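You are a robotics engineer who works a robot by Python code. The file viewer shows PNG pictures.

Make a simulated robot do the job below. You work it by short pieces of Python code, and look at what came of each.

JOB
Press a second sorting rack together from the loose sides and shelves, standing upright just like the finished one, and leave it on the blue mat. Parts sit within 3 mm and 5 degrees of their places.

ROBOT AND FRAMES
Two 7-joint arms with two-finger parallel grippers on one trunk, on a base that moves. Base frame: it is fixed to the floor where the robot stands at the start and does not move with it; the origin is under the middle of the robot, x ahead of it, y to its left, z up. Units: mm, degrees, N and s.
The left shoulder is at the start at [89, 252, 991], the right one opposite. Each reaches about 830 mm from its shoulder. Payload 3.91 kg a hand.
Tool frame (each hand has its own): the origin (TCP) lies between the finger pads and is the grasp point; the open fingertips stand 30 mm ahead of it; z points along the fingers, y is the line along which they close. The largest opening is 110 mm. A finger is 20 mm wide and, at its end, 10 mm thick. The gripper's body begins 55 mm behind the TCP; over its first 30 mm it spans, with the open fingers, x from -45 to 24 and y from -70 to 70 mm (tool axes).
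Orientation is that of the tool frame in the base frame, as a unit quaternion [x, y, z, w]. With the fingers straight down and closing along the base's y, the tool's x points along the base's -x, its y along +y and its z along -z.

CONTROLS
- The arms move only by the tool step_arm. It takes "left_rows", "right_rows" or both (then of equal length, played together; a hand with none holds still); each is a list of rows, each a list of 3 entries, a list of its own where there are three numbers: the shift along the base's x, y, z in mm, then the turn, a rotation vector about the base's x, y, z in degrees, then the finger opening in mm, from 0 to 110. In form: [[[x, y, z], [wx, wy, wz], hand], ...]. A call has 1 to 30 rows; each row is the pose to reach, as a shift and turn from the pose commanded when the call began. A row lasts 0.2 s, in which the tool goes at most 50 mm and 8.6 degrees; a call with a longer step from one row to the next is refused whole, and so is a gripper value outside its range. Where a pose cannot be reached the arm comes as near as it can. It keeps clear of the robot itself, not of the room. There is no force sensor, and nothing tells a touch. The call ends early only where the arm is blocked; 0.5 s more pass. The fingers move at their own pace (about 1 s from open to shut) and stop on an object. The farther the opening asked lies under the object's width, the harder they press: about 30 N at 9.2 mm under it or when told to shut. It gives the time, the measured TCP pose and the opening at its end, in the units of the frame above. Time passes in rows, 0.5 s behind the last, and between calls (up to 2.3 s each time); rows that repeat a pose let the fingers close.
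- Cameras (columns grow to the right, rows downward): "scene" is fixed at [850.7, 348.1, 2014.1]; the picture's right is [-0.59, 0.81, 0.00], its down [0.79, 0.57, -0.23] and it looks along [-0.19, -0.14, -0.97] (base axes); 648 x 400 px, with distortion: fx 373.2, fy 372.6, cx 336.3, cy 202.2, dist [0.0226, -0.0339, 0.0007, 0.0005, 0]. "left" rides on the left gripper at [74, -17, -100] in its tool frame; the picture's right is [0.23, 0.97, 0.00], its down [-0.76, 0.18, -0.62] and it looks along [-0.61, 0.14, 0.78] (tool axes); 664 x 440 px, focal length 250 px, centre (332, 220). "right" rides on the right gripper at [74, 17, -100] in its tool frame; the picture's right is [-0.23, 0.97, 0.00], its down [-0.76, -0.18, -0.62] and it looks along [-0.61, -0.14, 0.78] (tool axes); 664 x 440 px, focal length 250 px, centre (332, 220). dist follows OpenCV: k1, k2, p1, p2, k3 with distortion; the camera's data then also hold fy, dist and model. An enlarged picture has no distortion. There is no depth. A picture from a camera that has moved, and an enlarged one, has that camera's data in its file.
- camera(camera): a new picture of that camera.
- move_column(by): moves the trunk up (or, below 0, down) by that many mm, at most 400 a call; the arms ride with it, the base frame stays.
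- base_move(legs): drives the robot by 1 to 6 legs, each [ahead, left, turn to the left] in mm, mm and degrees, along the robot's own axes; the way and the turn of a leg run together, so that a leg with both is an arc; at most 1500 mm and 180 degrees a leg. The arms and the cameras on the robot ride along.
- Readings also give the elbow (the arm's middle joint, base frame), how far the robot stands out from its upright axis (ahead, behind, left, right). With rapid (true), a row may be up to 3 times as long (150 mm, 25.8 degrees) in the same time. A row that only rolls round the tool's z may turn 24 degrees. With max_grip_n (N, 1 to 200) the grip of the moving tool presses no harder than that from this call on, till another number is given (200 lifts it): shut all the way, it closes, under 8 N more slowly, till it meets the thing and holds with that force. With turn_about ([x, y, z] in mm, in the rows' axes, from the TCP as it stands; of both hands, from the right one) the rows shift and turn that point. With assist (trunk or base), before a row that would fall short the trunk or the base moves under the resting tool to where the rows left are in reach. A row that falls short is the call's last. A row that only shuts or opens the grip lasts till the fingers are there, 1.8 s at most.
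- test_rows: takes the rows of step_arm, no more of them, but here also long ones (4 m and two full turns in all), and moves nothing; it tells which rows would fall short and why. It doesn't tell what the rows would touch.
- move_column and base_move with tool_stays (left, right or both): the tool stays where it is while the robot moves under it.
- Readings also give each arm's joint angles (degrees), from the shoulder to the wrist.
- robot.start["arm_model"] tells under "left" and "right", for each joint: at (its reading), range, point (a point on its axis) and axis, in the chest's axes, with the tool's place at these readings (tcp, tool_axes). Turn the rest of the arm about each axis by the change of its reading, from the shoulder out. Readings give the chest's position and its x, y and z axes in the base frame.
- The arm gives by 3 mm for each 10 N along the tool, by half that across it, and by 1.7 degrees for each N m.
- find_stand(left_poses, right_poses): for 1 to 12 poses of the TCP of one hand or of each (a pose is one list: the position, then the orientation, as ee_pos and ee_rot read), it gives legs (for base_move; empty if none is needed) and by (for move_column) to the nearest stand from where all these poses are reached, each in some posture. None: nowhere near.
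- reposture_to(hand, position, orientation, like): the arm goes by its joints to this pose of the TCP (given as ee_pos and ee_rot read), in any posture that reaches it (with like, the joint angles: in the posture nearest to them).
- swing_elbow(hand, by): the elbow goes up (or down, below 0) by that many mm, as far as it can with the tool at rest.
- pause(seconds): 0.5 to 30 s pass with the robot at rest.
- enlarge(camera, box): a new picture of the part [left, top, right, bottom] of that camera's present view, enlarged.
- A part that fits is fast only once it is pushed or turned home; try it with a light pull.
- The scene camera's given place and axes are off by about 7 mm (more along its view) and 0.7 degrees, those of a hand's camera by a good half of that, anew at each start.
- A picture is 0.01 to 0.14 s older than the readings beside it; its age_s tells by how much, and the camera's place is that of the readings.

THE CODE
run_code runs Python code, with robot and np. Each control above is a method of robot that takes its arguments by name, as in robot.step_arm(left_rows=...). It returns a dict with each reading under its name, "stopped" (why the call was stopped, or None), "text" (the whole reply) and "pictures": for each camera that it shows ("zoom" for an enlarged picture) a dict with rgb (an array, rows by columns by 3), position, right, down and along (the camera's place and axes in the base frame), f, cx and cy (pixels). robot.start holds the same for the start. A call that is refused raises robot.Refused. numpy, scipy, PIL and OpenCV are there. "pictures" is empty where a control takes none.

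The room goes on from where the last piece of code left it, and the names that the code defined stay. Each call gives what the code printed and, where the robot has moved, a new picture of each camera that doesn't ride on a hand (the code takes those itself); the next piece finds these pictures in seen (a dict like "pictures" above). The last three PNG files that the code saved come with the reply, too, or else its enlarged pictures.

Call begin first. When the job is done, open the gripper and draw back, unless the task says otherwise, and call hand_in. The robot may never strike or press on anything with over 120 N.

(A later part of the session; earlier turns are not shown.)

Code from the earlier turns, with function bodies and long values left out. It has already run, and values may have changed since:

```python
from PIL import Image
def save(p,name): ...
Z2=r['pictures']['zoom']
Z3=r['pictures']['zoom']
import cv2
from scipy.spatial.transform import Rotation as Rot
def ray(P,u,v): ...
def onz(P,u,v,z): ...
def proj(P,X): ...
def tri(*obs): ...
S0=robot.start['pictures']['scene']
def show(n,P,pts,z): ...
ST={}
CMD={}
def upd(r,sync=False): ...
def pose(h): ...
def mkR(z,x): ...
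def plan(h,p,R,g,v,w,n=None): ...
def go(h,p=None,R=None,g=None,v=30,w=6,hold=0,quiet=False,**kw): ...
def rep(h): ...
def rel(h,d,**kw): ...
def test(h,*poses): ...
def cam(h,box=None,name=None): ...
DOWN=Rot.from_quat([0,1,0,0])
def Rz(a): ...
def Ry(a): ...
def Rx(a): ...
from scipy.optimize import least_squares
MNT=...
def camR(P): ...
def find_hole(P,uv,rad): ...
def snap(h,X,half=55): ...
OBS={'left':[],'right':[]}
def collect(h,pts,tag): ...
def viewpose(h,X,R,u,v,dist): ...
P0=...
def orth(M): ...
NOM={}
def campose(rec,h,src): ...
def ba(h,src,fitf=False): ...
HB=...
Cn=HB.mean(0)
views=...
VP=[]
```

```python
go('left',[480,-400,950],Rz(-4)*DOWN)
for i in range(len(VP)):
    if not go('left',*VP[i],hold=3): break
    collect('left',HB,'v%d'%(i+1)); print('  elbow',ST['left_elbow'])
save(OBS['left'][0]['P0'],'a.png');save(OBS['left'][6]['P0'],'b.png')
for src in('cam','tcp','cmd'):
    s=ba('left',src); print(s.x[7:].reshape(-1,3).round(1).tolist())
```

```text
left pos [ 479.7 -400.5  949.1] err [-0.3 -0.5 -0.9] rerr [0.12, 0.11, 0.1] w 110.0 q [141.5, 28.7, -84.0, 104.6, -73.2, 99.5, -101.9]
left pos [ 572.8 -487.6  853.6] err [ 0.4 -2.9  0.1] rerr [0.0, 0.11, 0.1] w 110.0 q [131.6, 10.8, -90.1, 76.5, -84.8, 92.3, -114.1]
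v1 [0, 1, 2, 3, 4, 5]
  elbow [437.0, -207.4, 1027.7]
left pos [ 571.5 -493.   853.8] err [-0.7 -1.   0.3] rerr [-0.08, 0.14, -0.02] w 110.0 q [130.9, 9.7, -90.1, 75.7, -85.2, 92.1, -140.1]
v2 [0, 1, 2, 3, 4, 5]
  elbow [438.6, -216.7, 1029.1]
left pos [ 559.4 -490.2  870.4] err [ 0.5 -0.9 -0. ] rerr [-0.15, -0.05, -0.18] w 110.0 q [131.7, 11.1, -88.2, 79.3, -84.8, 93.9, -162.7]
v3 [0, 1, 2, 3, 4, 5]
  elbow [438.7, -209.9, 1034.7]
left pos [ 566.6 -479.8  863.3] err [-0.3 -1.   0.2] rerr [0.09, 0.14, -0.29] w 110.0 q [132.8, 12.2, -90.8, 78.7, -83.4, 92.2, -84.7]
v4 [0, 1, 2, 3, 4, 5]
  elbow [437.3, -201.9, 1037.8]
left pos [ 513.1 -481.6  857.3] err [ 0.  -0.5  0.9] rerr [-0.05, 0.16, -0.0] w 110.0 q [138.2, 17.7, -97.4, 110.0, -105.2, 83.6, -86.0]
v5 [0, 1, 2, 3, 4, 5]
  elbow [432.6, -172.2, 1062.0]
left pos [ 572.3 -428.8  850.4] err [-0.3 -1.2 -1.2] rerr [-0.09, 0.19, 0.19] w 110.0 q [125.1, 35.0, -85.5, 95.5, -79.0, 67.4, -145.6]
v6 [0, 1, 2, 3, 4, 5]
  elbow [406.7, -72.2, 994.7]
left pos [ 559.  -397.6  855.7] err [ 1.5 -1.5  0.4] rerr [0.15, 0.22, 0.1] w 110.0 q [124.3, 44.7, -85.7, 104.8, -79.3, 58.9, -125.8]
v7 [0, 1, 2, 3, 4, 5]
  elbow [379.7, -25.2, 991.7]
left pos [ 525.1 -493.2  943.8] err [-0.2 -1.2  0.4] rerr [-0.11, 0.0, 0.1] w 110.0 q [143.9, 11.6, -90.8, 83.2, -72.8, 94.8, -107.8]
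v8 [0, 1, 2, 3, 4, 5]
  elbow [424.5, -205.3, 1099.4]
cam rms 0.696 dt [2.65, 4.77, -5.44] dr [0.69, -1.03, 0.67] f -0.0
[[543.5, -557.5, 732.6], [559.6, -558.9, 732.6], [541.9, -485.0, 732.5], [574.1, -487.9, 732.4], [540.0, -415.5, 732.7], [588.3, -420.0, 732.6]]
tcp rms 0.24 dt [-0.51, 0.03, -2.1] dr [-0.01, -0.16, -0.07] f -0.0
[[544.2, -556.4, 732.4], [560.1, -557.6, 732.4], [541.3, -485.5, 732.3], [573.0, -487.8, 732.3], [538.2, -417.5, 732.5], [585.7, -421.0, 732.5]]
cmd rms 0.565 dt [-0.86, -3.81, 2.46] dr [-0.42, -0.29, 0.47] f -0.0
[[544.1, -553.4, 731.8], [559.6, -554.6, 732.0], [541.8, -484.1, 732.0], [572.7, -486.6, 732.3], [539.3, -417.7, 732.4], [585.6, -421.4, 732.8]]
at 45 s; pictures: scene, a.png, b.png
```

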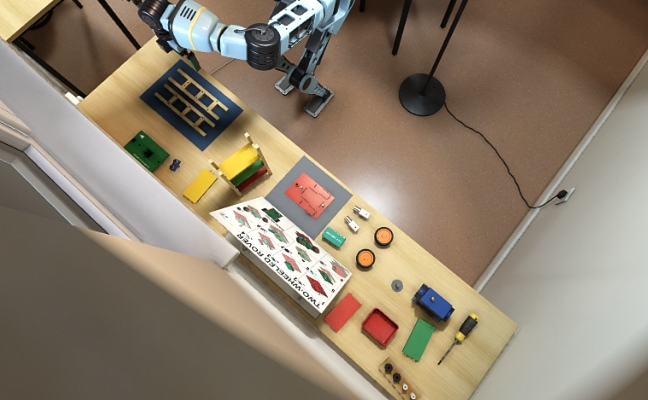

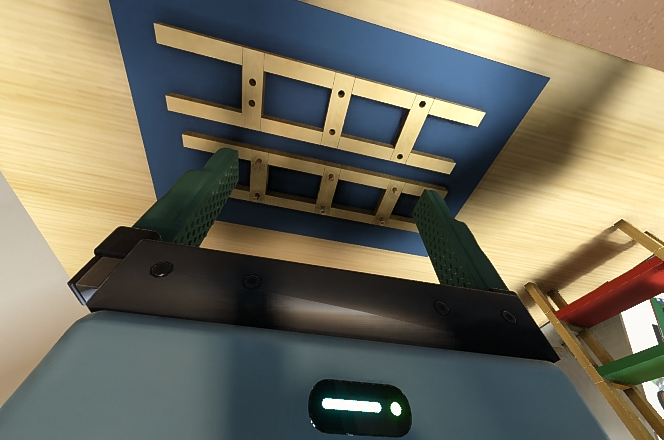

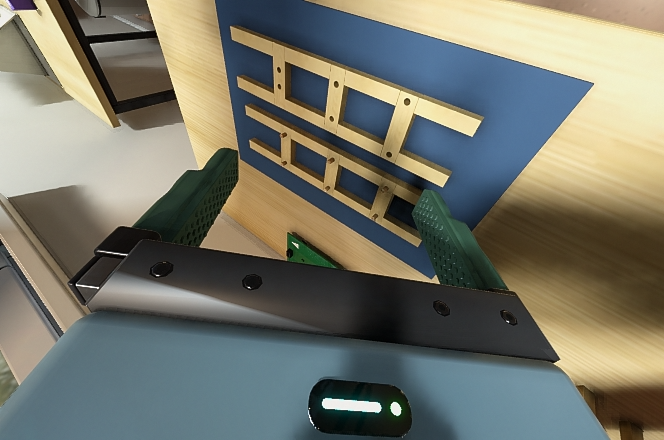

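```python
def fused(P):
    h=P['hand']; p,R=P['pose']
    Rc=Rot.from_matrix(orth(camR(P))@NOM[h][1].T)
    dR=(Rc*R.inv()).as_rotvec(); Rf=Rot.from_rotvec(dR*0.4)*R
    pc=np.array(P['position'])-Rf.apply(NOM[h][0])
    return 0.75*p+0.25*pc,Rf
CAL={h:(NOM[h][0].copy(),NOM[h][1].copy()) for h in NOM}
recs=[(h,r) for h in('left','right') for r in OBS[h]]
def resj(x):
    out=[];X=x[12:30].reshape(-1,3);pv=x[30:].reshape(-1,6)
    for k,(h,rec) in enumerate(recs):
        o=0 if h=='left' else 6
        p,R=fused(rec['P0']); p=p+pv[k,:3]; R=Rot.from_rotvec(pv[k,3:],degrees=True)*R
        c=p+R.apply(NOM[h][0]+x[o:o+3]); M=R.as_matrix()@NOM[h][1]@Rot.from_rotvec(x[o+3:o+6],degrees=True).as_matrix()
        for i,a,b,*_ in rec['obs']:
            q=M.T@(X[i]-c); out+=[(q[0]-a*q[2])/0.12,(q[1]-b*q[2])/0.12]
    return np.r_[out,(pv[:,:3]/0.5).ravel(),(pv[:,3:]/0.1).ravel(),x[0:3]/3,x[3:6]/0.35,x[6:9]/3,x[9:12]/0.35]
s=least_squares(resj,np.r_[np.zeros(12),HB.ravel(),np.zeros(6*len(recs))],loss='soft_l1')
x=s.x; sd=np.sqrt(np.diag(np.linalg.inv(s.jac.T@s.jac)))
print(x[:12].round(2).tolist(),sd[:12].round(2).tolist()); HB=x[12:30].reshape(-1,3); print(HB.round(2).tolist())
n=sum(len(r['obs']) for h,r in recs)*2; print('rms',np.sqrt(np.mean(s.fun[:n]**2))*0.12, 'pose rms',x[30:].reshape(-1,6).std(0).round(2).tolist())
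for h,o in(('left',0),('right',6)):
    CAL[h]=(NOM[h][0]+x[o:o+3],NOM[h][1]@Rot.from_rotvec(x[o+3:o+6],degrees=True).as_matrix())
def fix(P):
    Q=dict(P); h=P['hand']; p,R=fused(P); M=R.as_matrix()@CAL[h][1]
    Q.update(position=p+R.apply(CAL[h][0]),right=M[:,0],down=M[:,1],along=M[:,2],tp=p,tR=R); return Q
def fcam(h,box=None,name=None): return fix(cam(h,box,name))
def draw(P,segs=(),pts=(),name='a.png',col=(255,0,255),img=None):
    im=P['rgb'].copy() if img is None else img
    for a,b in segs:
        A,B=proj(P,a),proj(P,b)
        if (np.array(a)-P['position'])@P['along']<5 or (np.array(b)-P['position'])@P['along']<5: continue
        cv2.line(im,tuple(int(t*16) for t in A),tuple(int(t*16) for t in B),col,1,cv2.LINE_AA,4)
    for X in pts:
        A=proj(P,X); cv2.circle(im,tuple(int(t*16) for t in A),32,col,-1,cv2.LINE_AA,4)
    if name: Image.fromarray(im).save(name)
    return im
def fingersegs(P,w):
    sg=[]
    for s_ in(-1,1):
        c=[[10,s_*w/2,0],[10,s_*w/2,30],[-10,s_*w/2,30],[-10,s_*w/2,0]]
        c=[P['tp']+P['tR'].apply(k) for k in c]; sg+=list(zip(c[:-1],c[1:]))
        sg.append((c[1],P['tp']+P['tR'].apply([10,s_*(w/2+10),30])))
    return sg
ims=[]
for h in('left','right'):
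    go(h,g=60,hold=5,quiet=True)
    Z=fcam(h,[250,130,420,243]); ims.append(draw(Z,fingersegs(Z,ST[h+'_gripper_width']),name=h+'.png')); print(ST[h+'_gripper_width'])
print(np.linalg.norm(HB[0]-HB[1]),np.linalg.norm(HB[2]-HB[3]),np.linalg.norm(HB[4]-HB[5]),np.linalg.norm(HB[:2].mean(0)-HB[2:4].mean(0)),np.linalg.norm(HB[4:].mean(0)-HB[2:4].mean(0)))
```

```text
[1.95, -0.53, -1.98, -0.01, -0.29, 0.03, 0.39, -0.65, -5.37, 0.28, 0.04, 0.14] [0.71, 0.77, 1.15, 0.12, 0.16, 0.18, 0.74, 0.72, 1.16, 0.13, 0.15, 0.18]
[[543.69, -556.78, 732.1], [559.59, -557.96, 732.09], [540.95, -485.64, 731.98], [572.75, -488.03, 731.93], [538.01, -417.43, 731.97], [585.68, -421.0, 732.03]]
rms 0.027043810380089378 pose rms [0.26, 0.37, 0.39, 0.03, 0.02, 0.04]
60.5
59.7
15.942152121873423 31.88724168898993 47.797942721251495 70.73014043896544 67.79861049084357
at 49 s; pictures: scene, left.png, right.png
```

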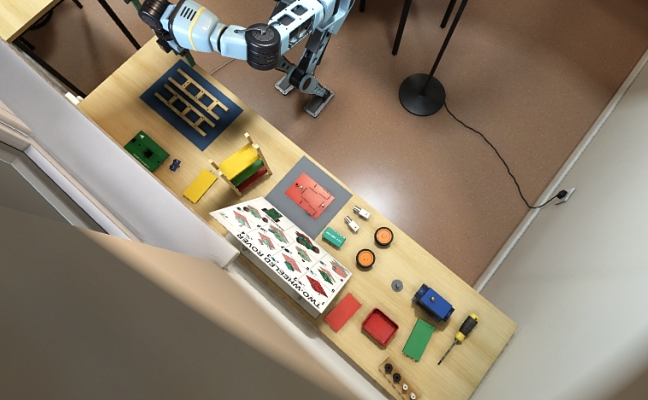

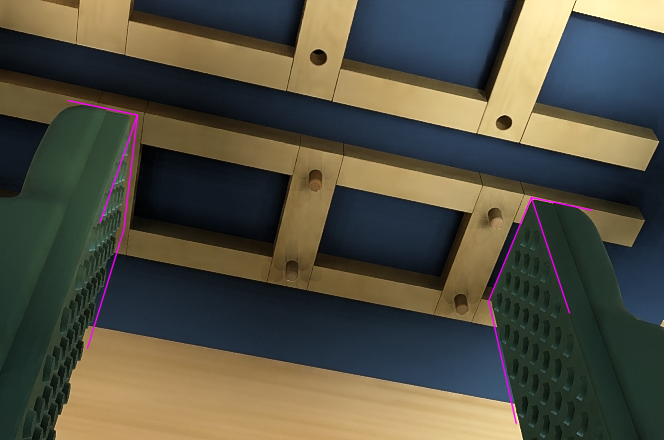

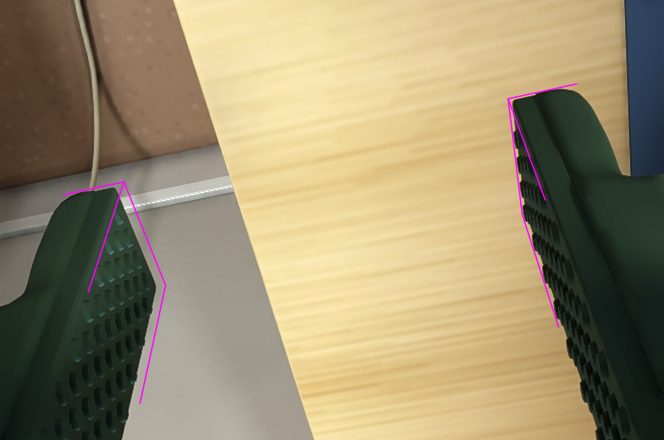

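```python
def rectify(Ps,O,U,V,ur,vr,s=4,name=None,grid=10):
    O,U,V=map(lambda a:np.array(a,float),(O,U,V))
    uu,vv=np.meshgrid(np.arange(ur[0],ur[1],1/s),np.arange(vr[0],vr[1],1/s))
    X=O+uu[...,None]*U+vv[...,None]*V
    out=np.zeros(uu.shape+(3,),np.uint8)
    for P in Ps:
        q=proj(P,X).astype(np.float32); H,W=P['rgb'].shape[:2]
        m=(q[...,0]>=0)&(q[...,0]<W-1)&(q[...,1]>=0)&(q[...,1]<H-1)&((X-P['position'])@P['along']>0)
        im=cv2.remap(P['rgb'],q[...,0],q[...,1],cv2.INTER_CUBIC); out[m]=im[m]
    raw=out.copy()
    if grid:
        for u in range(int(np.ceil(ur[0]/grid))*grid,int(ur[1]),grid):
            x=int((u-ur[0])*s); cv2.line(out,(x,0),(x,8),(255,255,255),1)
            if u%(2*grid)==0: cv2.putText(out,str(u),(x-10,20),0,0.35,(255,255,255),1)
        for v in range(int(np.ceil(vr[0]/grid))*grid,int(vr[1]),grid):
            y=int((v-vr[0])*s); cv2.line(out,(0,y),(8,y),(255,255,255),1)
            if v%(2*grid)==0: cv2.putText(out,str(v),(10,y+4),0,0.35,(255,255,255),1)
    if name: Image.fromarray(out).save(name)
    return raw
def tiles(h,pts,half=70):
    P0=fcam(h); uv=proj(P0,np.array(pts)); lo=np.clip(uv.min(0)-5,0,[664,440]); hi=np.clip(uv.max(0)+5,0,[664,440])
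    hw,hh=half,half*440/664
    nx=int(np.ceil((hi[0]-lo[0])/(2*hw-6))); ny=int(np.ceil((hi[1]-lo[1])/(2*hh-6))); out=[P0]
    for i in range(nx):
        for j in range(ny):
            u=np.clip(lo[0]+(hi[0]-lo[0])*(i+.5)/nx,hw,664-hw); v=np.clip(lo[1]+(hi[1]-lo[1])*(j+.5)/ny,hh,440-hh)
            out.append(fcam(h,[u-hw,v-hh,u+hw,v+hh]))
    return out
go('right',g=110,hold=3,quiet=True)
R=Rz(-4)*Ry(8)*DOWN
go('left',viewpose('left',[600,-490,731],R,332,95,270),R,g=110,hold=3)
UB=HB[4:].mean(0)-HB[:2].mean(0); UB[2]=0; UB/=np.linalg.norm(UB); WB=np.array([UB[1],-UB[0],0]); OB=HB[2:4].mean(0)
print(OB,np.degrees(np.arctan2(UB[0],UB[1])))
T1=tiles('left',[OB+a*UB+b*WB for a in(-150,140) for b in(-40,125)])
raw=rectify(T1,OB,UB,WB,(-155,145),(-45,130),4,'a.png'); save(T1[0],'b.png')
```

```text
left pos [ 641.6 -489.3  891.9] err [ 0.4 -1.3  1.1] rerr [-0.05, -0.08, 0.1] w 110.0 q [135.3, -5.3, -93.9, 34.3, -75.7, 101.1, -139.7]
[ 556.8 -486.8  732. ] 4.223133122852424
at 52 s; pictures: scene, a.png, b.png
```

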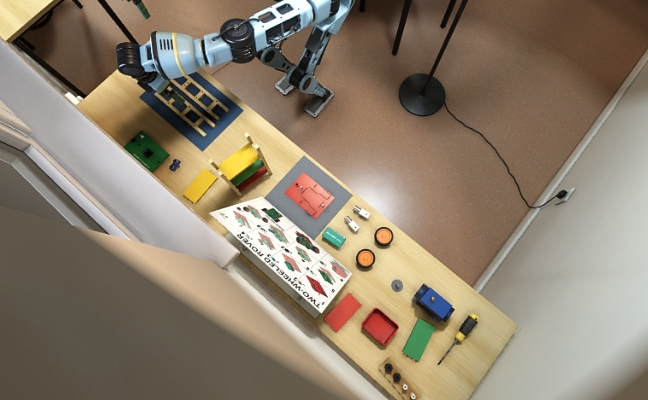

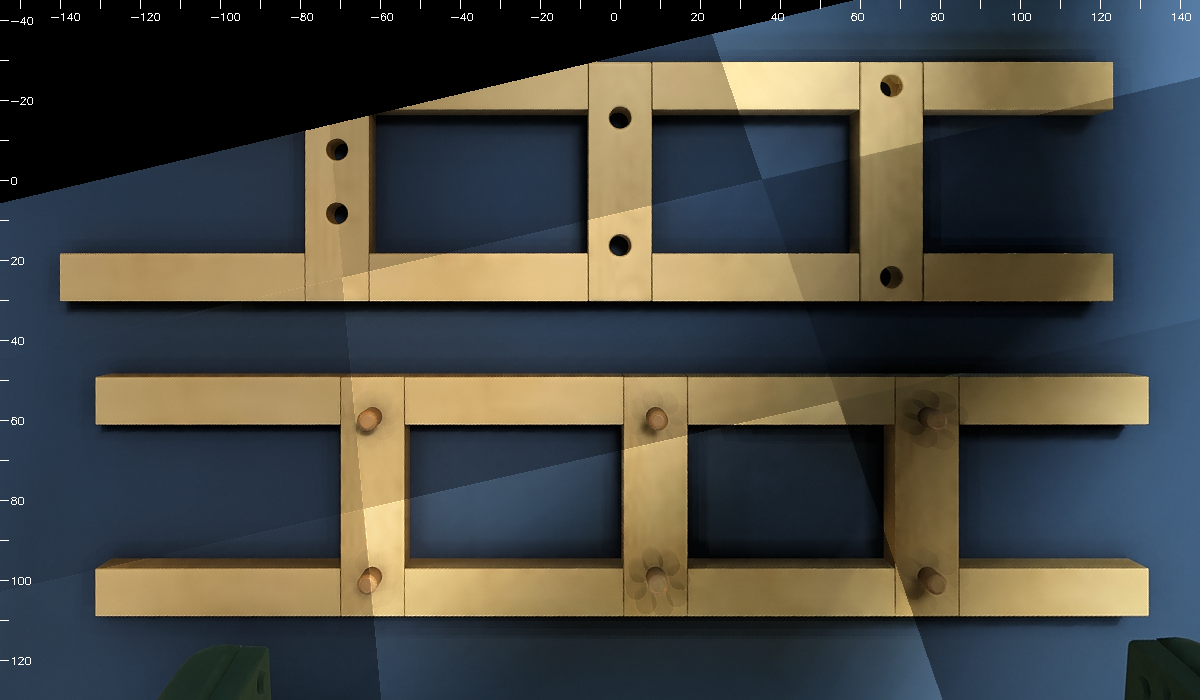

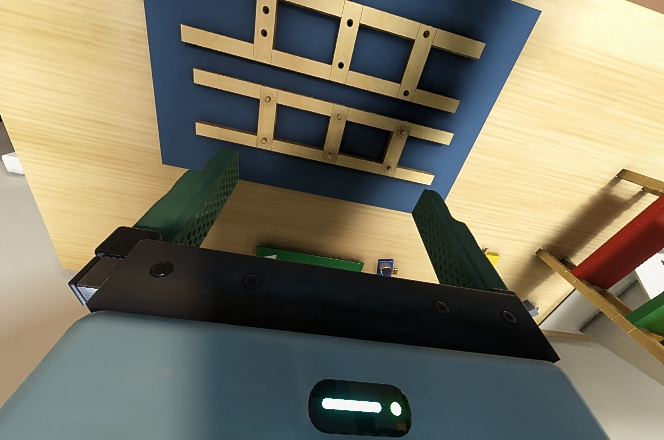

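```python
OA=OB+9*UB+79*WB
def rob(p,R=None):
    x,y,hd=ST['robot x, y, heading']; Rr=Rz(hd)
    q=Rr.apply(p)+[x,y,0]
    return q if R is None else (q,Rr*R)
PARK={'left':([400,200,1060],Ry(-25)*DOWN),'right':([400,-200,1060],Ry(-25)*DOWN)}
for h in PARK: test(h,rob(*PARK[h]))
go('left',[520,-450,960],Rz(-4)*Ry(-10)*DOWN)
for h in PARK: go(h,*rob(*PARK[h]))
print({k:ST[k] for k in('stands out','left_elbow','right_elbow','chest position')})
show('table',S0,[(158,33),(76,107),(517,323),(470,399),(325,330)],720)
show('wall floor',S0,[(478,290),(560,172),(647,55)],0)
Z=cam('scene',[200,180,400,345],'a.png')
```

```text
every row is in reach
every row is in reach
left pos [ 519.1 -450.1  960.3] err [-0.9 -0.1  0.3] rerr [-0.12, -0.45, -0.04] w 110.0 q [149.9, 20.8, -92.3, 97.5, -77.5, 90.8, -103.5]
left pos [ 414.3 -296.6 1061.6] err [ 0.1 -0.7  1.6] rerr [0.12, 0.15, -0.2] w 110.0 q [159.1, 49.1, -74.5, 127.1, -72.4, 103.7, -99.5]
right pos [ 386.  -694.8 1060.3] err [-0.4  0.   0.3] rerr [-0.25, -0.06, -0.16] w 109.6 q [158.9, 50.2, -74.6, 127.9, -72.7, 103.8, -99.5]
{'stands out': [423.0, 321.0, 555.0, 560.0], 'left_elbow': [318.1, -0.5, 1129.8], 'right_elbow': [248.3, -973.5, 1127.2], 'chest position': [73.6, -469.4, 1003.8]}
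table [[461.0, -815.0], [884.0, -849.0], [583.0, 890.0], [871.0, 884.0], [974.0, 392.0]]
wall floor [[411.0, 945.0], [-418.0, 981.0], [-1416.0, 1062.0]]
at 57 s; pictures: scene, a.png
```

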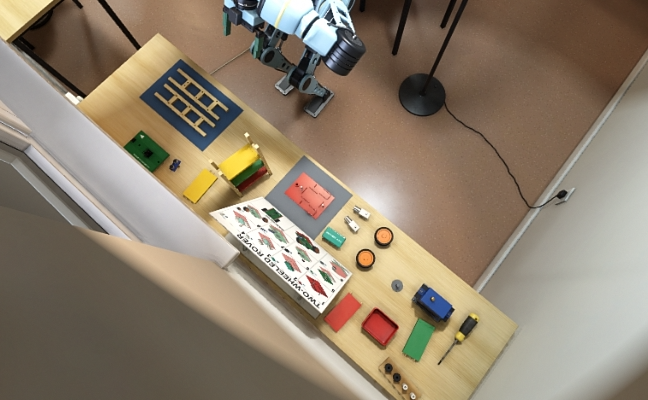

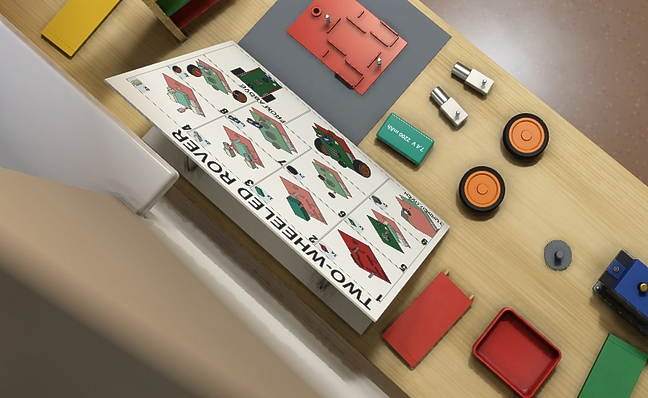

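```python
def drive(legs,**kw):
    r=robot.base_move(legs=legs,**kw); upd(r,True); print(r['stopped'],{k:ST[k] for k in('robot x, y, heading','stands out','left_ee_pos','right_ee_pos','left_elbow','right_elbow')}); return r
drive([[90,0,0],[0,730,0]])
P=fcam('left',name='a.png'); Q=fcam('right',name='b.png')
```

```text
None {'robot x, y, heading': [136.4, 255.2, -3.7], 'stands out': [423.0, 321.0, 555.0, 560.0], 'left_ee_pos': [550.6, 427.2, 1061.7], 'right_ee_pos': [523.1, 28.8, 1060.0], 'left_elbow': [454.6, 722.4, 1129.4], 'right_elbow': [387.8, -249.8, 1124.5]}
at 65 s; pictures: scene, a.png, b.png
```

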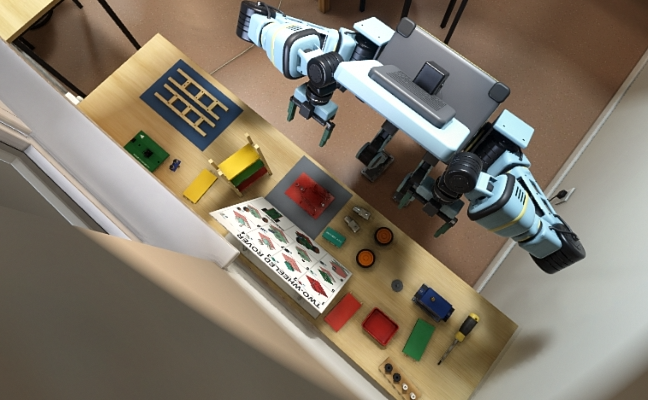

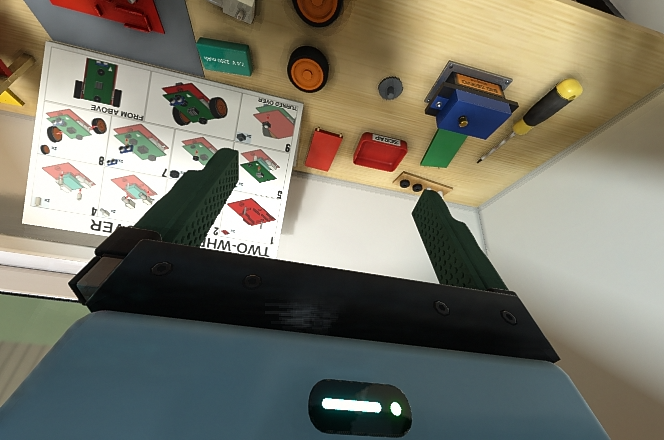

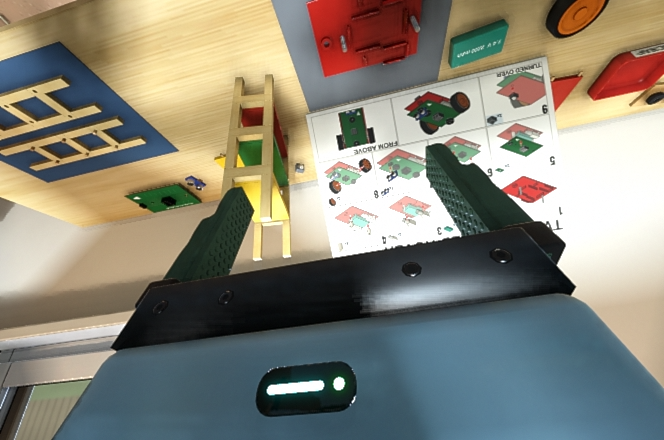

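```python
print('board low +y',tri((P,299,107),(Q,548,56)))
print('board low -y',tri((P,51,42),(Q,305,113)))
print('board top -y',tri((P,22,222),(Z,105,79)))
def plane_of(P,a,b):
    o,d1=ray(P,*a);o,d2=ray(P,*b);n=np.cross(d1,d2);return n/np.linalg.norm(n),o
n1,o1=plane_of(P,(299,107),(279,260));n2,o2=plane_of(Q,(548,56),(562,225))
for z in(740,800,900,1000):
    print(np.linalg.solve(np.array([n1,n2,[0,0,1]]),[n1@o1,n2@o2,z]))
print('board top +y',tri((Z,376,320),(P,279,262)))
print('knob',tri((P,463,121),(Z3,570,66)))
print('red',[onz(P,u,v,731) for u,v in[(314,131),(341,137),(330,171),(305,167)]])
print('rack tops',tri((Q,257,259),(Z2,232,168)),tri((Q,287,256),(Z2,278,225)),tri((Q,265,217),(Z2,447,99)))
Rg=Rz(-4)*Ry(-20)*DOWN
test('left',([700,500,950],Rg),([800,450,850],Rg),([880,410,752],Rz(-8)*Ry(-10)*DOWN))
r=robot.find_stand(left_poses=[[885,410,752]+list((Rz(-8)*DOWN).as_quat()),[820,660,752]+list((Rz(7)*DOWN).as_quat())]); print(r['text'])
```

```text
board low +y (array([754.6, 363.9, 738.8]), [4.2, 4.2])
board low -y (array([735.5, -50.8, 716.6]), [2.6, 2.6])
board top -y (array([888.5, -68.3, 981.6]), [0.8, 0.8])
[754.4 364.  740. ]
[800.9 363.6 800. ]
[878.3 362.9 900. ]
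[ 955.7  362.3 1000. ]
board top +y (array([920.4, 357.5, 982.8]), [7.4, 7.4])
knob (array([688.8, 616.4, 792.3]), [7.8, 7.8])
red [array([818.3, 394. , 731. ]), array([821.9, 450.8, 731. ]), array([938.9, 442.7, 731. ]), array([939.1, 380.1, 731. ])]
rack tops (array([ 769.5, -165.4,  979.3]), [1.2, 1.2]) (array([ 781.3, -117. ,  979.9]), [1.8, 1.8]) (array([653.7, -86.8, 974.6]), [1.9, 1.9])
every row is in reach
legs: [[150.0, 0.0, 0.0]]
by: 0.0
at 65 s; pictures: scene
```

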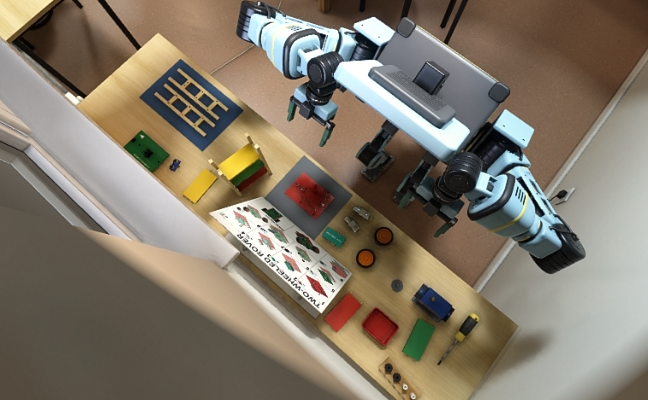

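```python
go('left',[700,500,930],Rz(-4)*Ry(-15)*DOWN,g=70,hold=3)
P=fcam('left',name='a.png')
# gripper housing in tool frame
for uv in[(135,240),(515,292),(95,312),(558,362)]:
    o,d=ray(P,*uv); o=P['tR'].inv().apply(o-P['tp']); d=P['tR'].inv().apply(d); print(uv,o+d*(24-o[0])/d[0])
T=tiles('left',[[x,y,725] for x in(680,970) for y in(340,720)],90)
rectify(T,[0,0,730.5],[0,1,0],[1,0,0],(320,760),(640,1000),2.5,'b.png');
R=mkR([0.25,1,-0.75],[0,-0.6,-1])
test('right',([560,200,1030],R))
```

```text
left pos [701.3 500.6 928.2] err [ 1.3  0.6 -1.8] rerr [-0.15, -0.06, -0.18] w 69.7 q [137.9, 54.9, -84.8, 108.1, -90.8, 92.9, -127.2]
(135, 240) [ 24.  -55.5 -57.1]
(515, 292) [ 24.   52.8 -54.6]
(95, 312) [ 24.  -51.6 -76. ]
(558, 362) [ 24.   51.6 -75.2]
right hand would fall short: row 1 (row 1: joint 7 at its end (1 is at the shoulder); short by 8.0 mm and 4.0 degrees; another posture of the arm reaches the last pose; with assist the robot looks for a place from which the rows are in reach)
at 67 s; pictures: scene, a.png, b.png
```

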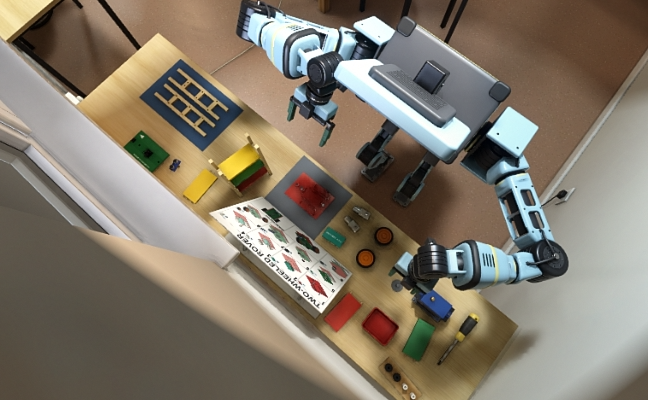

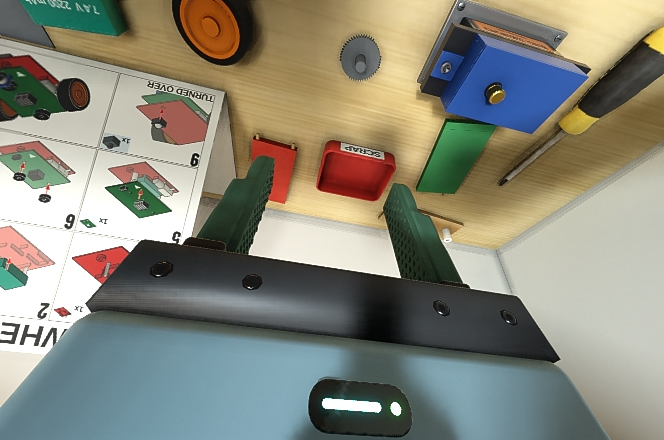

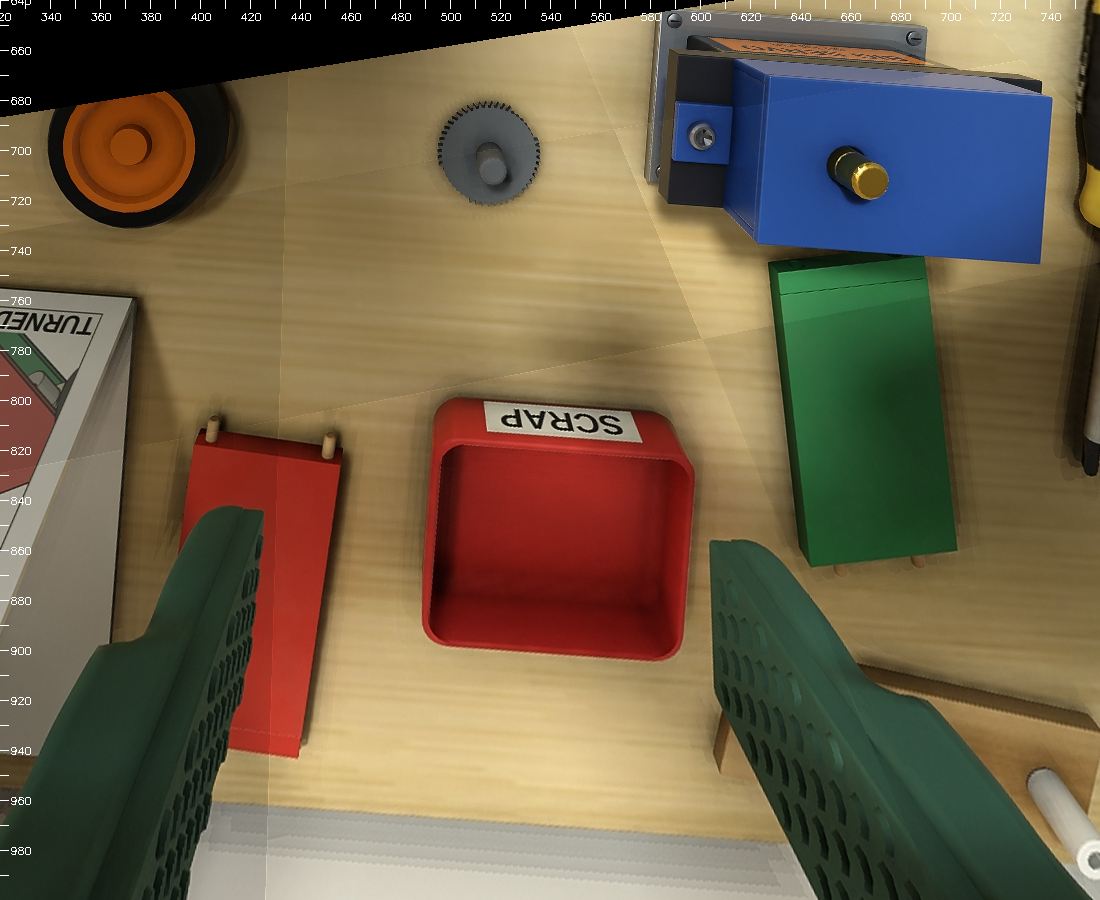

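```python
Zv=np.array([0,0,1.])
def graspR(L,al=45):
    L=np.array(L,float);L/=np.linalg.norm(L); s,c=np.sin(np.radians(al)),np.cos(np.radians(al))
    return mkR(-(s*L+c*Zv),-c*L+s*Zv)
def roll(R,a): return R*Rz(a)
Lr=Rz(-8.5).apply([-1,0,0]); Rg=graspR(Lr)
print(ST["left joints allow a turn about the tool's z of"])
R1=roll(Rg,180)
p1=np.array([680,500,950.])
test('left',(p1,R1),(p1,roll(R1,-90)),(p1,roll(R1,-179)),([740,450,860],Rg),([828,426,750],Rg))
AM=robot.start['arm_model']
def fk(h,q=None):
    m=AM[h]; q=ST[h+'_joint angles'] if q is None else q
    T=np.eye(4); pts=[]
    for j in range(7):
        a=np.array(m['axis'][j]);p=np.array(m['point'][j]); pts.append((T@np.r_[p,1])[:3])
        Rj=Rot.from_rotvec(a/np.linalg.norm(a)*np.radians(q[j]-m['at'][j])).as_matrix()
        Tj=np.eye(4);Tj[:3,:3]=Rj;Tj[:3,3]=p-Rj@p; T=T@Tj
    pts.append((T@np.r_[m['tcp'],1])[:3])
    C=np.array(ST['chest axes']).T
    return np.array(pts)@C.T+ST['chest position'], Rot.from_matrix(orth(C@T[:3,:3]@np.array(m['tool_axes']).T))
print(fk('left')[0],pose('left')[0],ST['left_elbow'])
```

```text
[40.0, -300.0]
every row is in reach
[[ 238.9  433.9  995.3]
 [ 243.5  503.7  995.3]
 [ 304.9  581.5 1007.1]
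 [ 470.3  744.5 1042.4]
 [ 545.1  679.  1068.5]
 [ 651.9  504.9 1111.9]
 [ 666.2  503.7 1058.8]
 [ 701.2  501.   928.4]] [701.3 500.6 928.2] [469.4, 743.7, 1042.4]
at 67 s; pictures: scene
```

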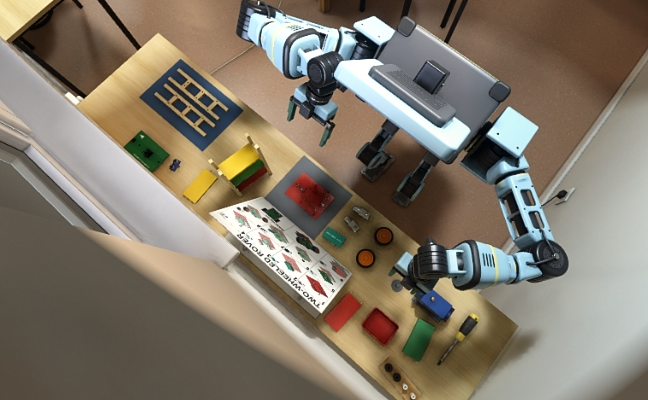

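```python
go('left',p1,R1,g=110,quiet=True); go('left',p1,roll(R1,-90),w=8,quiet=True); go('left',p1,Rg,w=8)
go('left',[760,455,870],Rg,hold=3)
P=fcam('left',name='a.png'); print(P['position'])
Ta=tiles('left',[[x,y,725] for x in(740,960) for y in(350,500)],70)
rectify(Ta,[0,0,730.5],[0,1,0],[1,0,0],(320,520),(730,970),4,'b.png');
```

```text
left pos [680.8 499.9 948. ] err [ 0.8 -0.1 -2. ] rerr [-0.19, -0.15, 0.23] w 109.8 q [118.6, 66.4, -64.3, 131.9, -118.1, 82.6, 58.7]
left pos [761.6 453.9 867.1] err [ 1.6 -1.1 -2.9] rerr [0.01, -0.06, 0.06] w 109.8 q [112.8, 53.6, -72.9, 116.9, -132.1, 74.6, 59.3]
[746.  474.3 993. ]
at 76 s; pictures: scene, a.png, b.png
```

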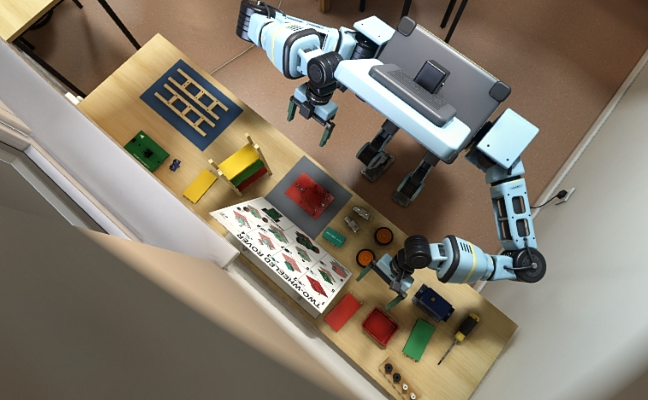

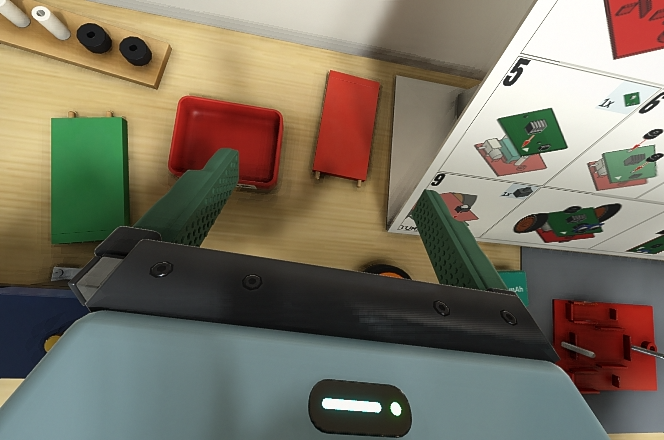

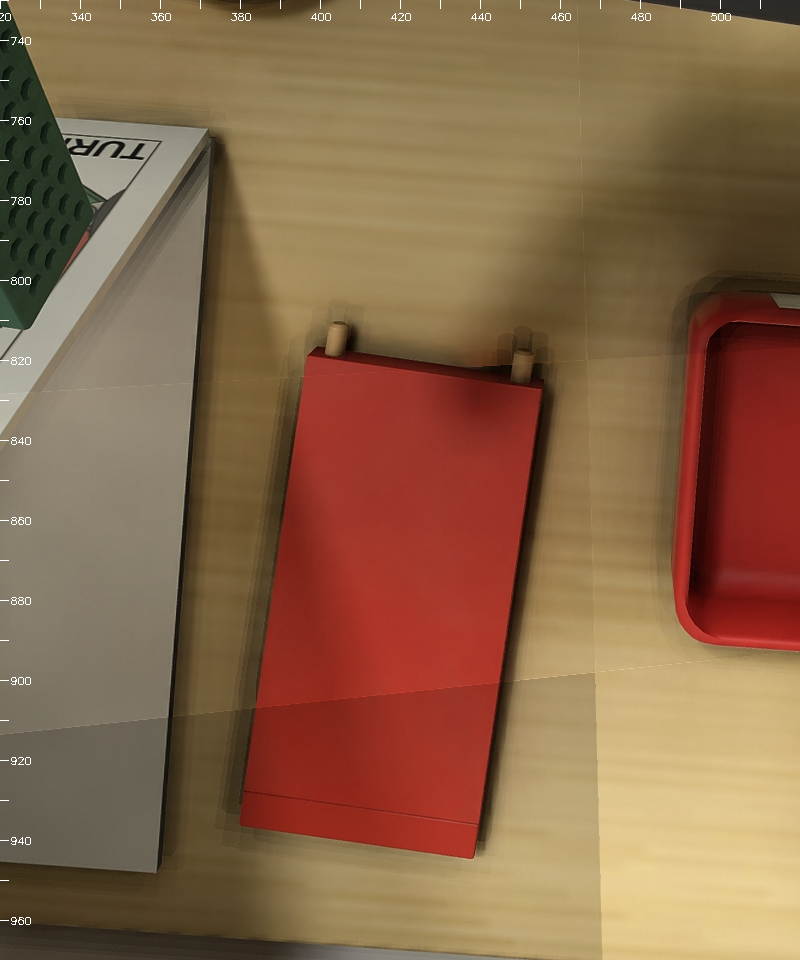

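```python
from scipy.ndimage import map_coordinates
def _img(P):
    if '_f' not in P: P['_f']=cv2.GaussianBlur(np.sqrt(P['rgb'].astype(np.float32)),(0,0),0.8)
    return P['_f']
def find_edges(P,seg,srch,step=2.0,thr=0.18,line=False):
    a,b=np.array(seg[0],float),np.array(seg[1],float); n=max(3,int(np.linalg.norm(b-a)/step)); t=(np.arange(n)+.5)/n
    X=a+t[:,None]*(b-a); z=(X-P['position'])@P['along']
    if z.min()<10: return []
    q=proj(P,X); d=q[-1]-q[0]; 
    if np.linalg.norm(d)<4: return []
    d/=np.linalg.norm(d); nr=np.array([-d[1],d[0]]); I=_img(P); H,W=I.shape[:2]; out=[]
    for ti,qi,zi in zip(t,q,z):
        k=max(2.5,srch*P['f']/zi)
        if not(k+4<qi[0]<W-k-4 and k+4<qi[1]<H-k-4): continue
        s=np.arange(-k-1,k+1.01,0.5); pr=0
        for o in(-3,-1.5,0,1.5,3):
            pp=qi+s[:,None]*nr+o*d; pr=pr+np.stack([map_coordinates(I[...,c],[pp[:,1],pp[:,0]],order=1) for c in range(3)],1)/5
        if line:
            m=pr.mean(1); g=np.zeros(len(s)); g[4:-4]=np.minimum(m[:-8],m[8:])-m[4:-4]
        else: g=np.linalg.norm(np.gradient(pr,0.5,axis=0),axis=1)
        gw=g*np.exp(-0.5*(s/(1.2*k))**2); i=int(np.argmax(gw))
        if i<2 or i>len(s)-3 or g[i]<thr: continue
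        den=g[i-1]-2*g[i]+g[i+1]; off=0.5*(g[i-1]-g[i+1])/den if den<0 else 0
        out.append((ti,qi+(s[i]+0.5*np.clip(off,-1,1))*nr,nr,zi/P['f']))
    return out
def fit_edges(Ps,model,x0,sig,srchs=(4,2,1,0.6),verbose=True,step=2.0):
    """model(x,P)-> list of (a,b[,isline]); sig: prior sigmas"""
    x0=np.array(x0,float); sig=np.array(sig,float); x=x0.copy()
    for sr in srchs:
        M=[]
        for P in Ps:
            for k,sg in enumerate(model(x,P)):
                if sg is None: continue
                e=find_edges(P,sg,sr,step=step,line=len(sg)>2 and sg[2])
                if e: M.append((P,k,np.array([o[0] for o in e]),np.array([o[1] for o in e]),np.array([o[2] for o in e]),np.array([o[3] for o in e])))
        def res(y):
            out=[];cache={}
            for P,k,t,q,nr,sc in M:
                if id(P) not in cache: cache[id(P)]=model(y,P)
                sg=cache[id(P)][k]
                if sg is None: out.append(np.zeros(len(t))); continue
                X=np.array(sg[0])+t[:,None]*(np.array(sg[1])-np.array(sg[0]))
                out.append(((proj(P,X)-q)*nr).sum(1)*sc/max(0.1,sr/4))
            return np.concatenate(out+[(y-x0)/sig])
        s=least_squares(res,x,loss='cauchy',x_scale=np.minimum(sig,1)); x=s.x
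    r=s.fun[:-len(x)]*max(0.1,sr/4)
    if verbose:
        sd=np.sqrt(np.diag(np.linalg.inv(s.jac.T@s.jac)))
        print('fit',x.round(2).tolist(),'sd',sd.round(2).tolist(),'n',len(r),'inl',(np.abs(r)<0.25).mean().round(2),'med',np.median(np.abs(r)).round(3))
    return x
def box_edges(c,M,dims,campos,trim=1.5,only=None):
    """12 slots; None where hidden. M columns=box axes"""
    h=np.array(dims)/2; loc=M.T@(campos-c); out=[]
    for ax in range(3):
        i,j=[a for a in range(3) if a!=ax]
        for si in(-1,1):
            for sj in(-1,1):
                vis=(si*loc[i]>h[i]) or (sj*loc[j]>h[j])
                p=np.zeros(3);p[i]=si*h[i];p[j]=sj*h[j]; a=p.copy();b=p.copy();a[ax]=-h[ax]+trim;b[ax]=h[ax]-trim
                if only is not None and not only(ax,p): vis=False
                out.append((c+M@a,c+M@b) if vis else None)
    return out
def flat_shelf(x,P,top_only=False):
    # x: cx,cy,ztop,yaw(of L), len,wid,thick
    L=np.array([np.cos(np.radians(x[3])),np.sin(np.radians(x[3])),0]); M=np.stack([L,np.cross(Zv,L),Zv],1)
    return box_edges(np.array([x[0],x[1],x[2]-x[6]/2]),M,x[4:7],P['position'],only=(lambda ax,p:ax!=2 and p[2]>0) if top_only else None)
def overlay(Ps,model,x,name,cols=2,extra=None):
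    ims=[draw(P,[s[:2] for s in model(x,P) if s is not None],name=None) for P in Ps]
    while len(ims)%cols: ims.append(np.zeros_like(ims[0]))
    Image.fromarray(np.vstack([np.hstack(ims[i:i+cols]) for i in range(0,len(ims),cols)])).save(name)
xr=fit_edges(Ta[1:],lambda x,P:flat_shelf(x,P,True),[882,417,728,172,120,60,10],[5,5,5,3,3,.01,.01],srchs=(2,1,.6))
xr=fit_edges(Ta[1:],flat_shelf,xr,[5,5,5,3,3,.01,2],srchs=(1,.6))
overlay(Ta[1:],flat_shelf,xr,'a.png')
```

```text
fit [882.98, 416.96, 728.16, 171.72, 119.78, 60.0, 10.0] sd [0.06, 0.02, 0.11, 0.02, 0.06, 0.01, 0.01] n 342 inl 1.0 med 0.019
fit [883.24, 416.8, 727.64, 171.71, 120.02, 60.0, 8.66] sd [0.06, 0.03, 0.12, 0.02, 0.06, 0.01, 0.09] n 592 inl 0.97 med 0.054
at 76 s; pictures: a.png
```

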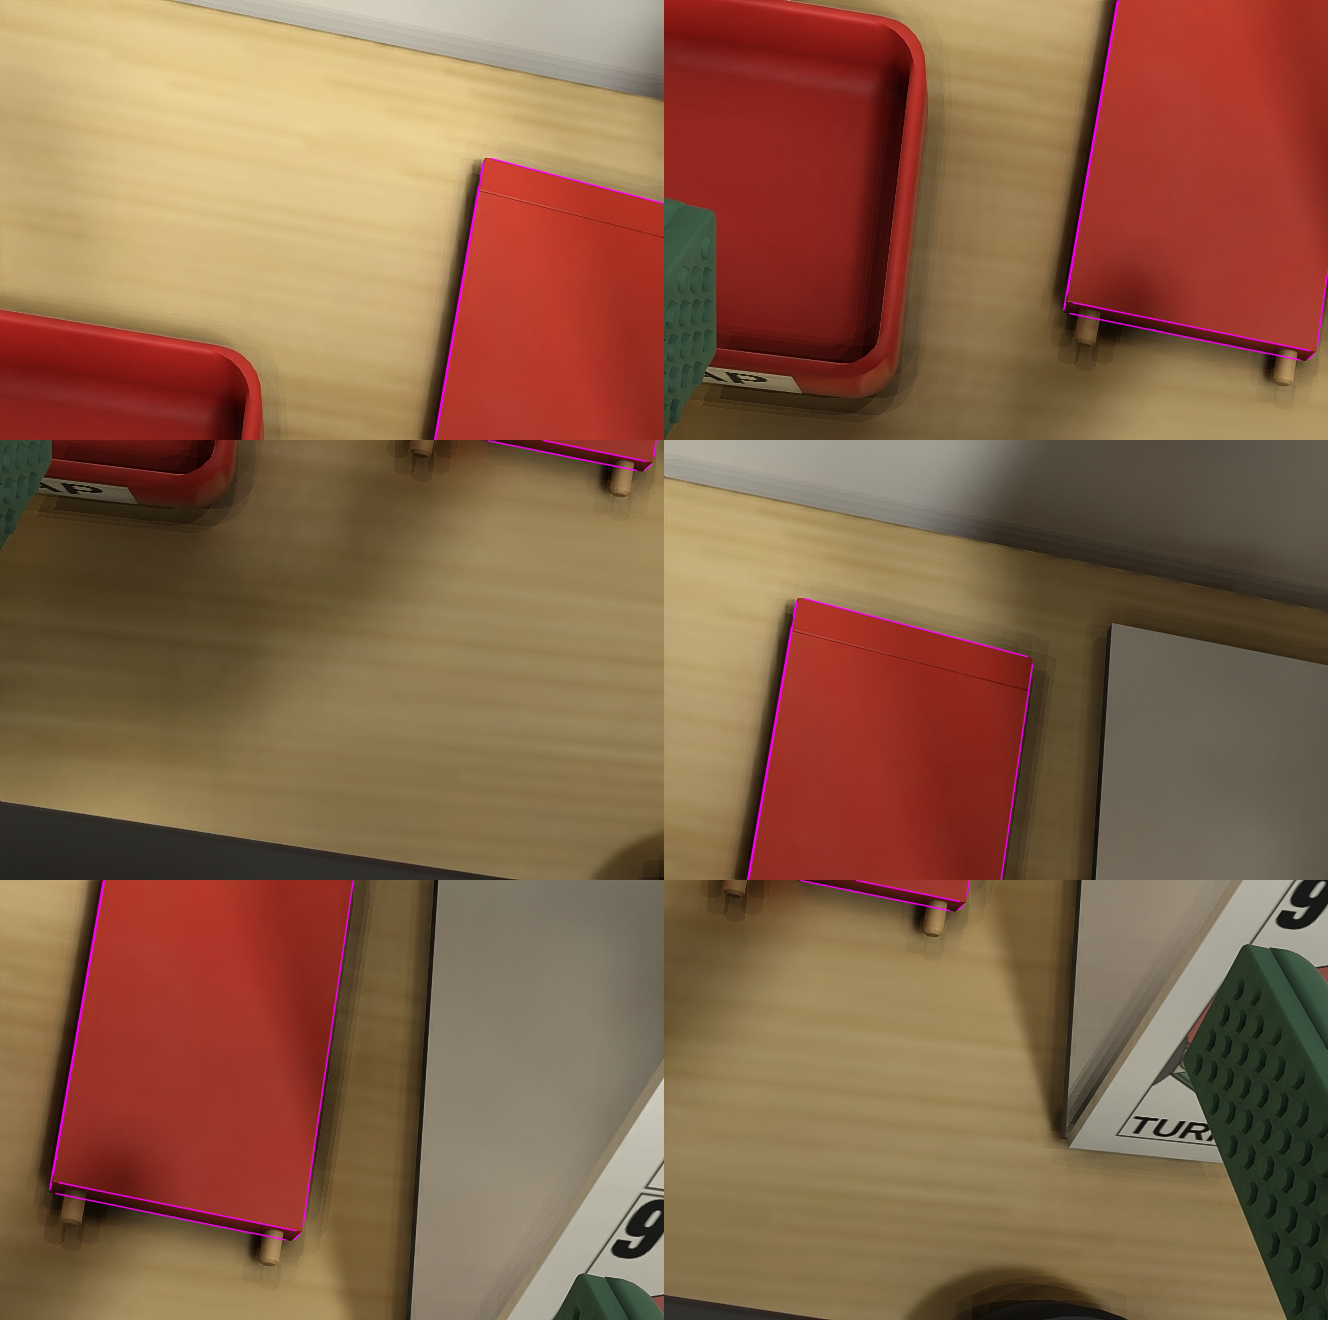

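```python
n1,o1=plane_of(P,(388,233),(556,0));n2,o2=plane_of(T[0],(224,91),(190,240))
BE=np.array([np.linalg.solve(np.array([n1,n2,[0,0,1]]),[n1@o1,n2@o2,z]) for z in(730,800,900)]); print(BE)
def shelf_grasp(x,dist_end,al=45,clear=1.0,thick=9):
    L=np.array([np.cos(np.radians(x[3])),np.sin(np.radians(x[3])),0]); R=graspR(L,al)
    low=np.array([x[0],x[1],x[2]-thick+clear])+L*(60-dist_end)
    return low-R.apply([-10,0,30]),R
pg,Rg=shelf_grasp(xr,17); print(pg)
print('board edge in tool frame',Rg.inv().apply(BE-pg))
go('left',pg-Rg.apply([0,0,70]),Rg,g=72,hold=4)
P=fcam('left',name='a.png')
Tb=tiles('left',[[x,y,725] for x in(810,950) for y in(380,460)],80)
xr2=fit_edges(Tb[1:],lambda x,P:flat_shelf(x,P,True),xr,[5,5,5,3,.01,.01,.01],srchs=(2,1,.6))
```

```text
[[760.9 370.9 730. ]
 [791.6 372.4 800. ]
 [835.4 374.4 900. ]]
[826.7 425.  747.9]
board edge in tool frame [[-53.2  63.  -27.9]
 [ 17.6  57.2 -56. ]
 [118.8  48.8 -96.3]]
left pos [777.  430.4 796.6] err [-0.7 -1.8 -0.8] rerr [0.01, -0.06, -0.15] w 71.8 q [105.9, 48.3, -76.9, 111.0, -142.0, 69.0, 62.7]
fit [881.25, 416.94, 727.77, 171.76, 120.02, 60.0, 8.66] sd [0.04, 0.02, 0.06, 0.02, 0.01, 0.01, 0.01] n 185 inl 1.0 med 0.017
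at 77 s; pictures: scene, a.png
```

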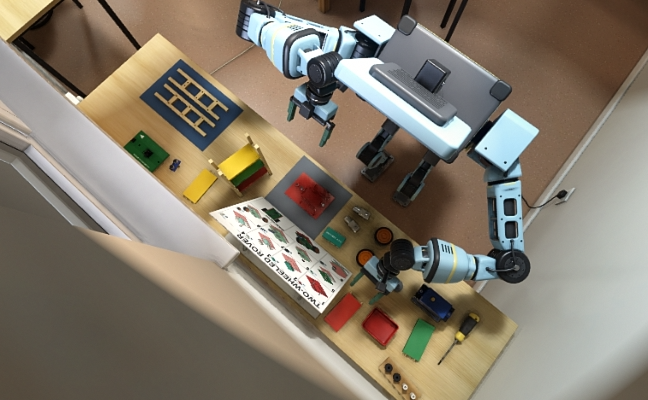

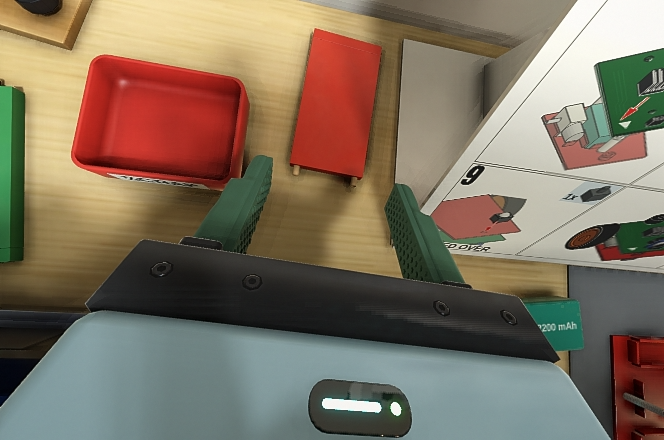

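```python
def gox(h,p,R,g=None,it=1,tol=0.7,**kw):
    """go, carrying the present tracking error as an offset, then trim"""
    e=pose(h)[0]-CMD[h][0]
    ok=go(h,np.array(p)-0.7*e,R,g,hold=2,quiet=True,**kw)
    for i in range(it):
        e=pose(h)[0]-p
        if not ok or np.abs(e).max()<tol: break
        ok=go(h,CMD[h][0]-0.8*e,R,hold=2,quiet=True)
    print(h,'at',pose(h)[0],'miss',pose(h)[0]-p,'cmd err',pose(h)[0]-CMD[h][0],'rerr',np.round((pose(h)[1]*R.inv()).as_rotvec(degrees=True),2).tolist(),'w',ST[h+'_gripper_width'])
    return ok
xr2[6]=9
pg,Rg=shelf_grasp(xr2,17)
gox('left',pg-Rg.apply([0,0,18]),Rg,g=69,v=15)
P=fcam('left',name='a.png')
Tb=tiles('left',[[x,y,725] for x in(830,950) for y in(380,460)],80)
xr3=fit_edges(Tb[1:],lambda x,P:flat_shelf(x,P,True),xr2,[5,5,5,3,.01,.01,.01],srchs=(2,1,.6))
Z=fcam('left',[240,120,440,252],'b.png')
```

```text
left at [812.9 427.2 761.1] miss [0.8 0.3 0.3] cmd err [ 1.4 -0.4 -0.7] rerr [-0.02, -0.16, 0.16] w 68.4
fit [883.13, 417.34, 728.1, 171.77, 120.02, 60.01, 9.0] sd [0.04, 0.02, 0.06, 0.02, 0.01, 0.02, 0.01] n 170 inl 1.0 med 0.023
at 80 s; pictures: scene, a.png, b.png
```

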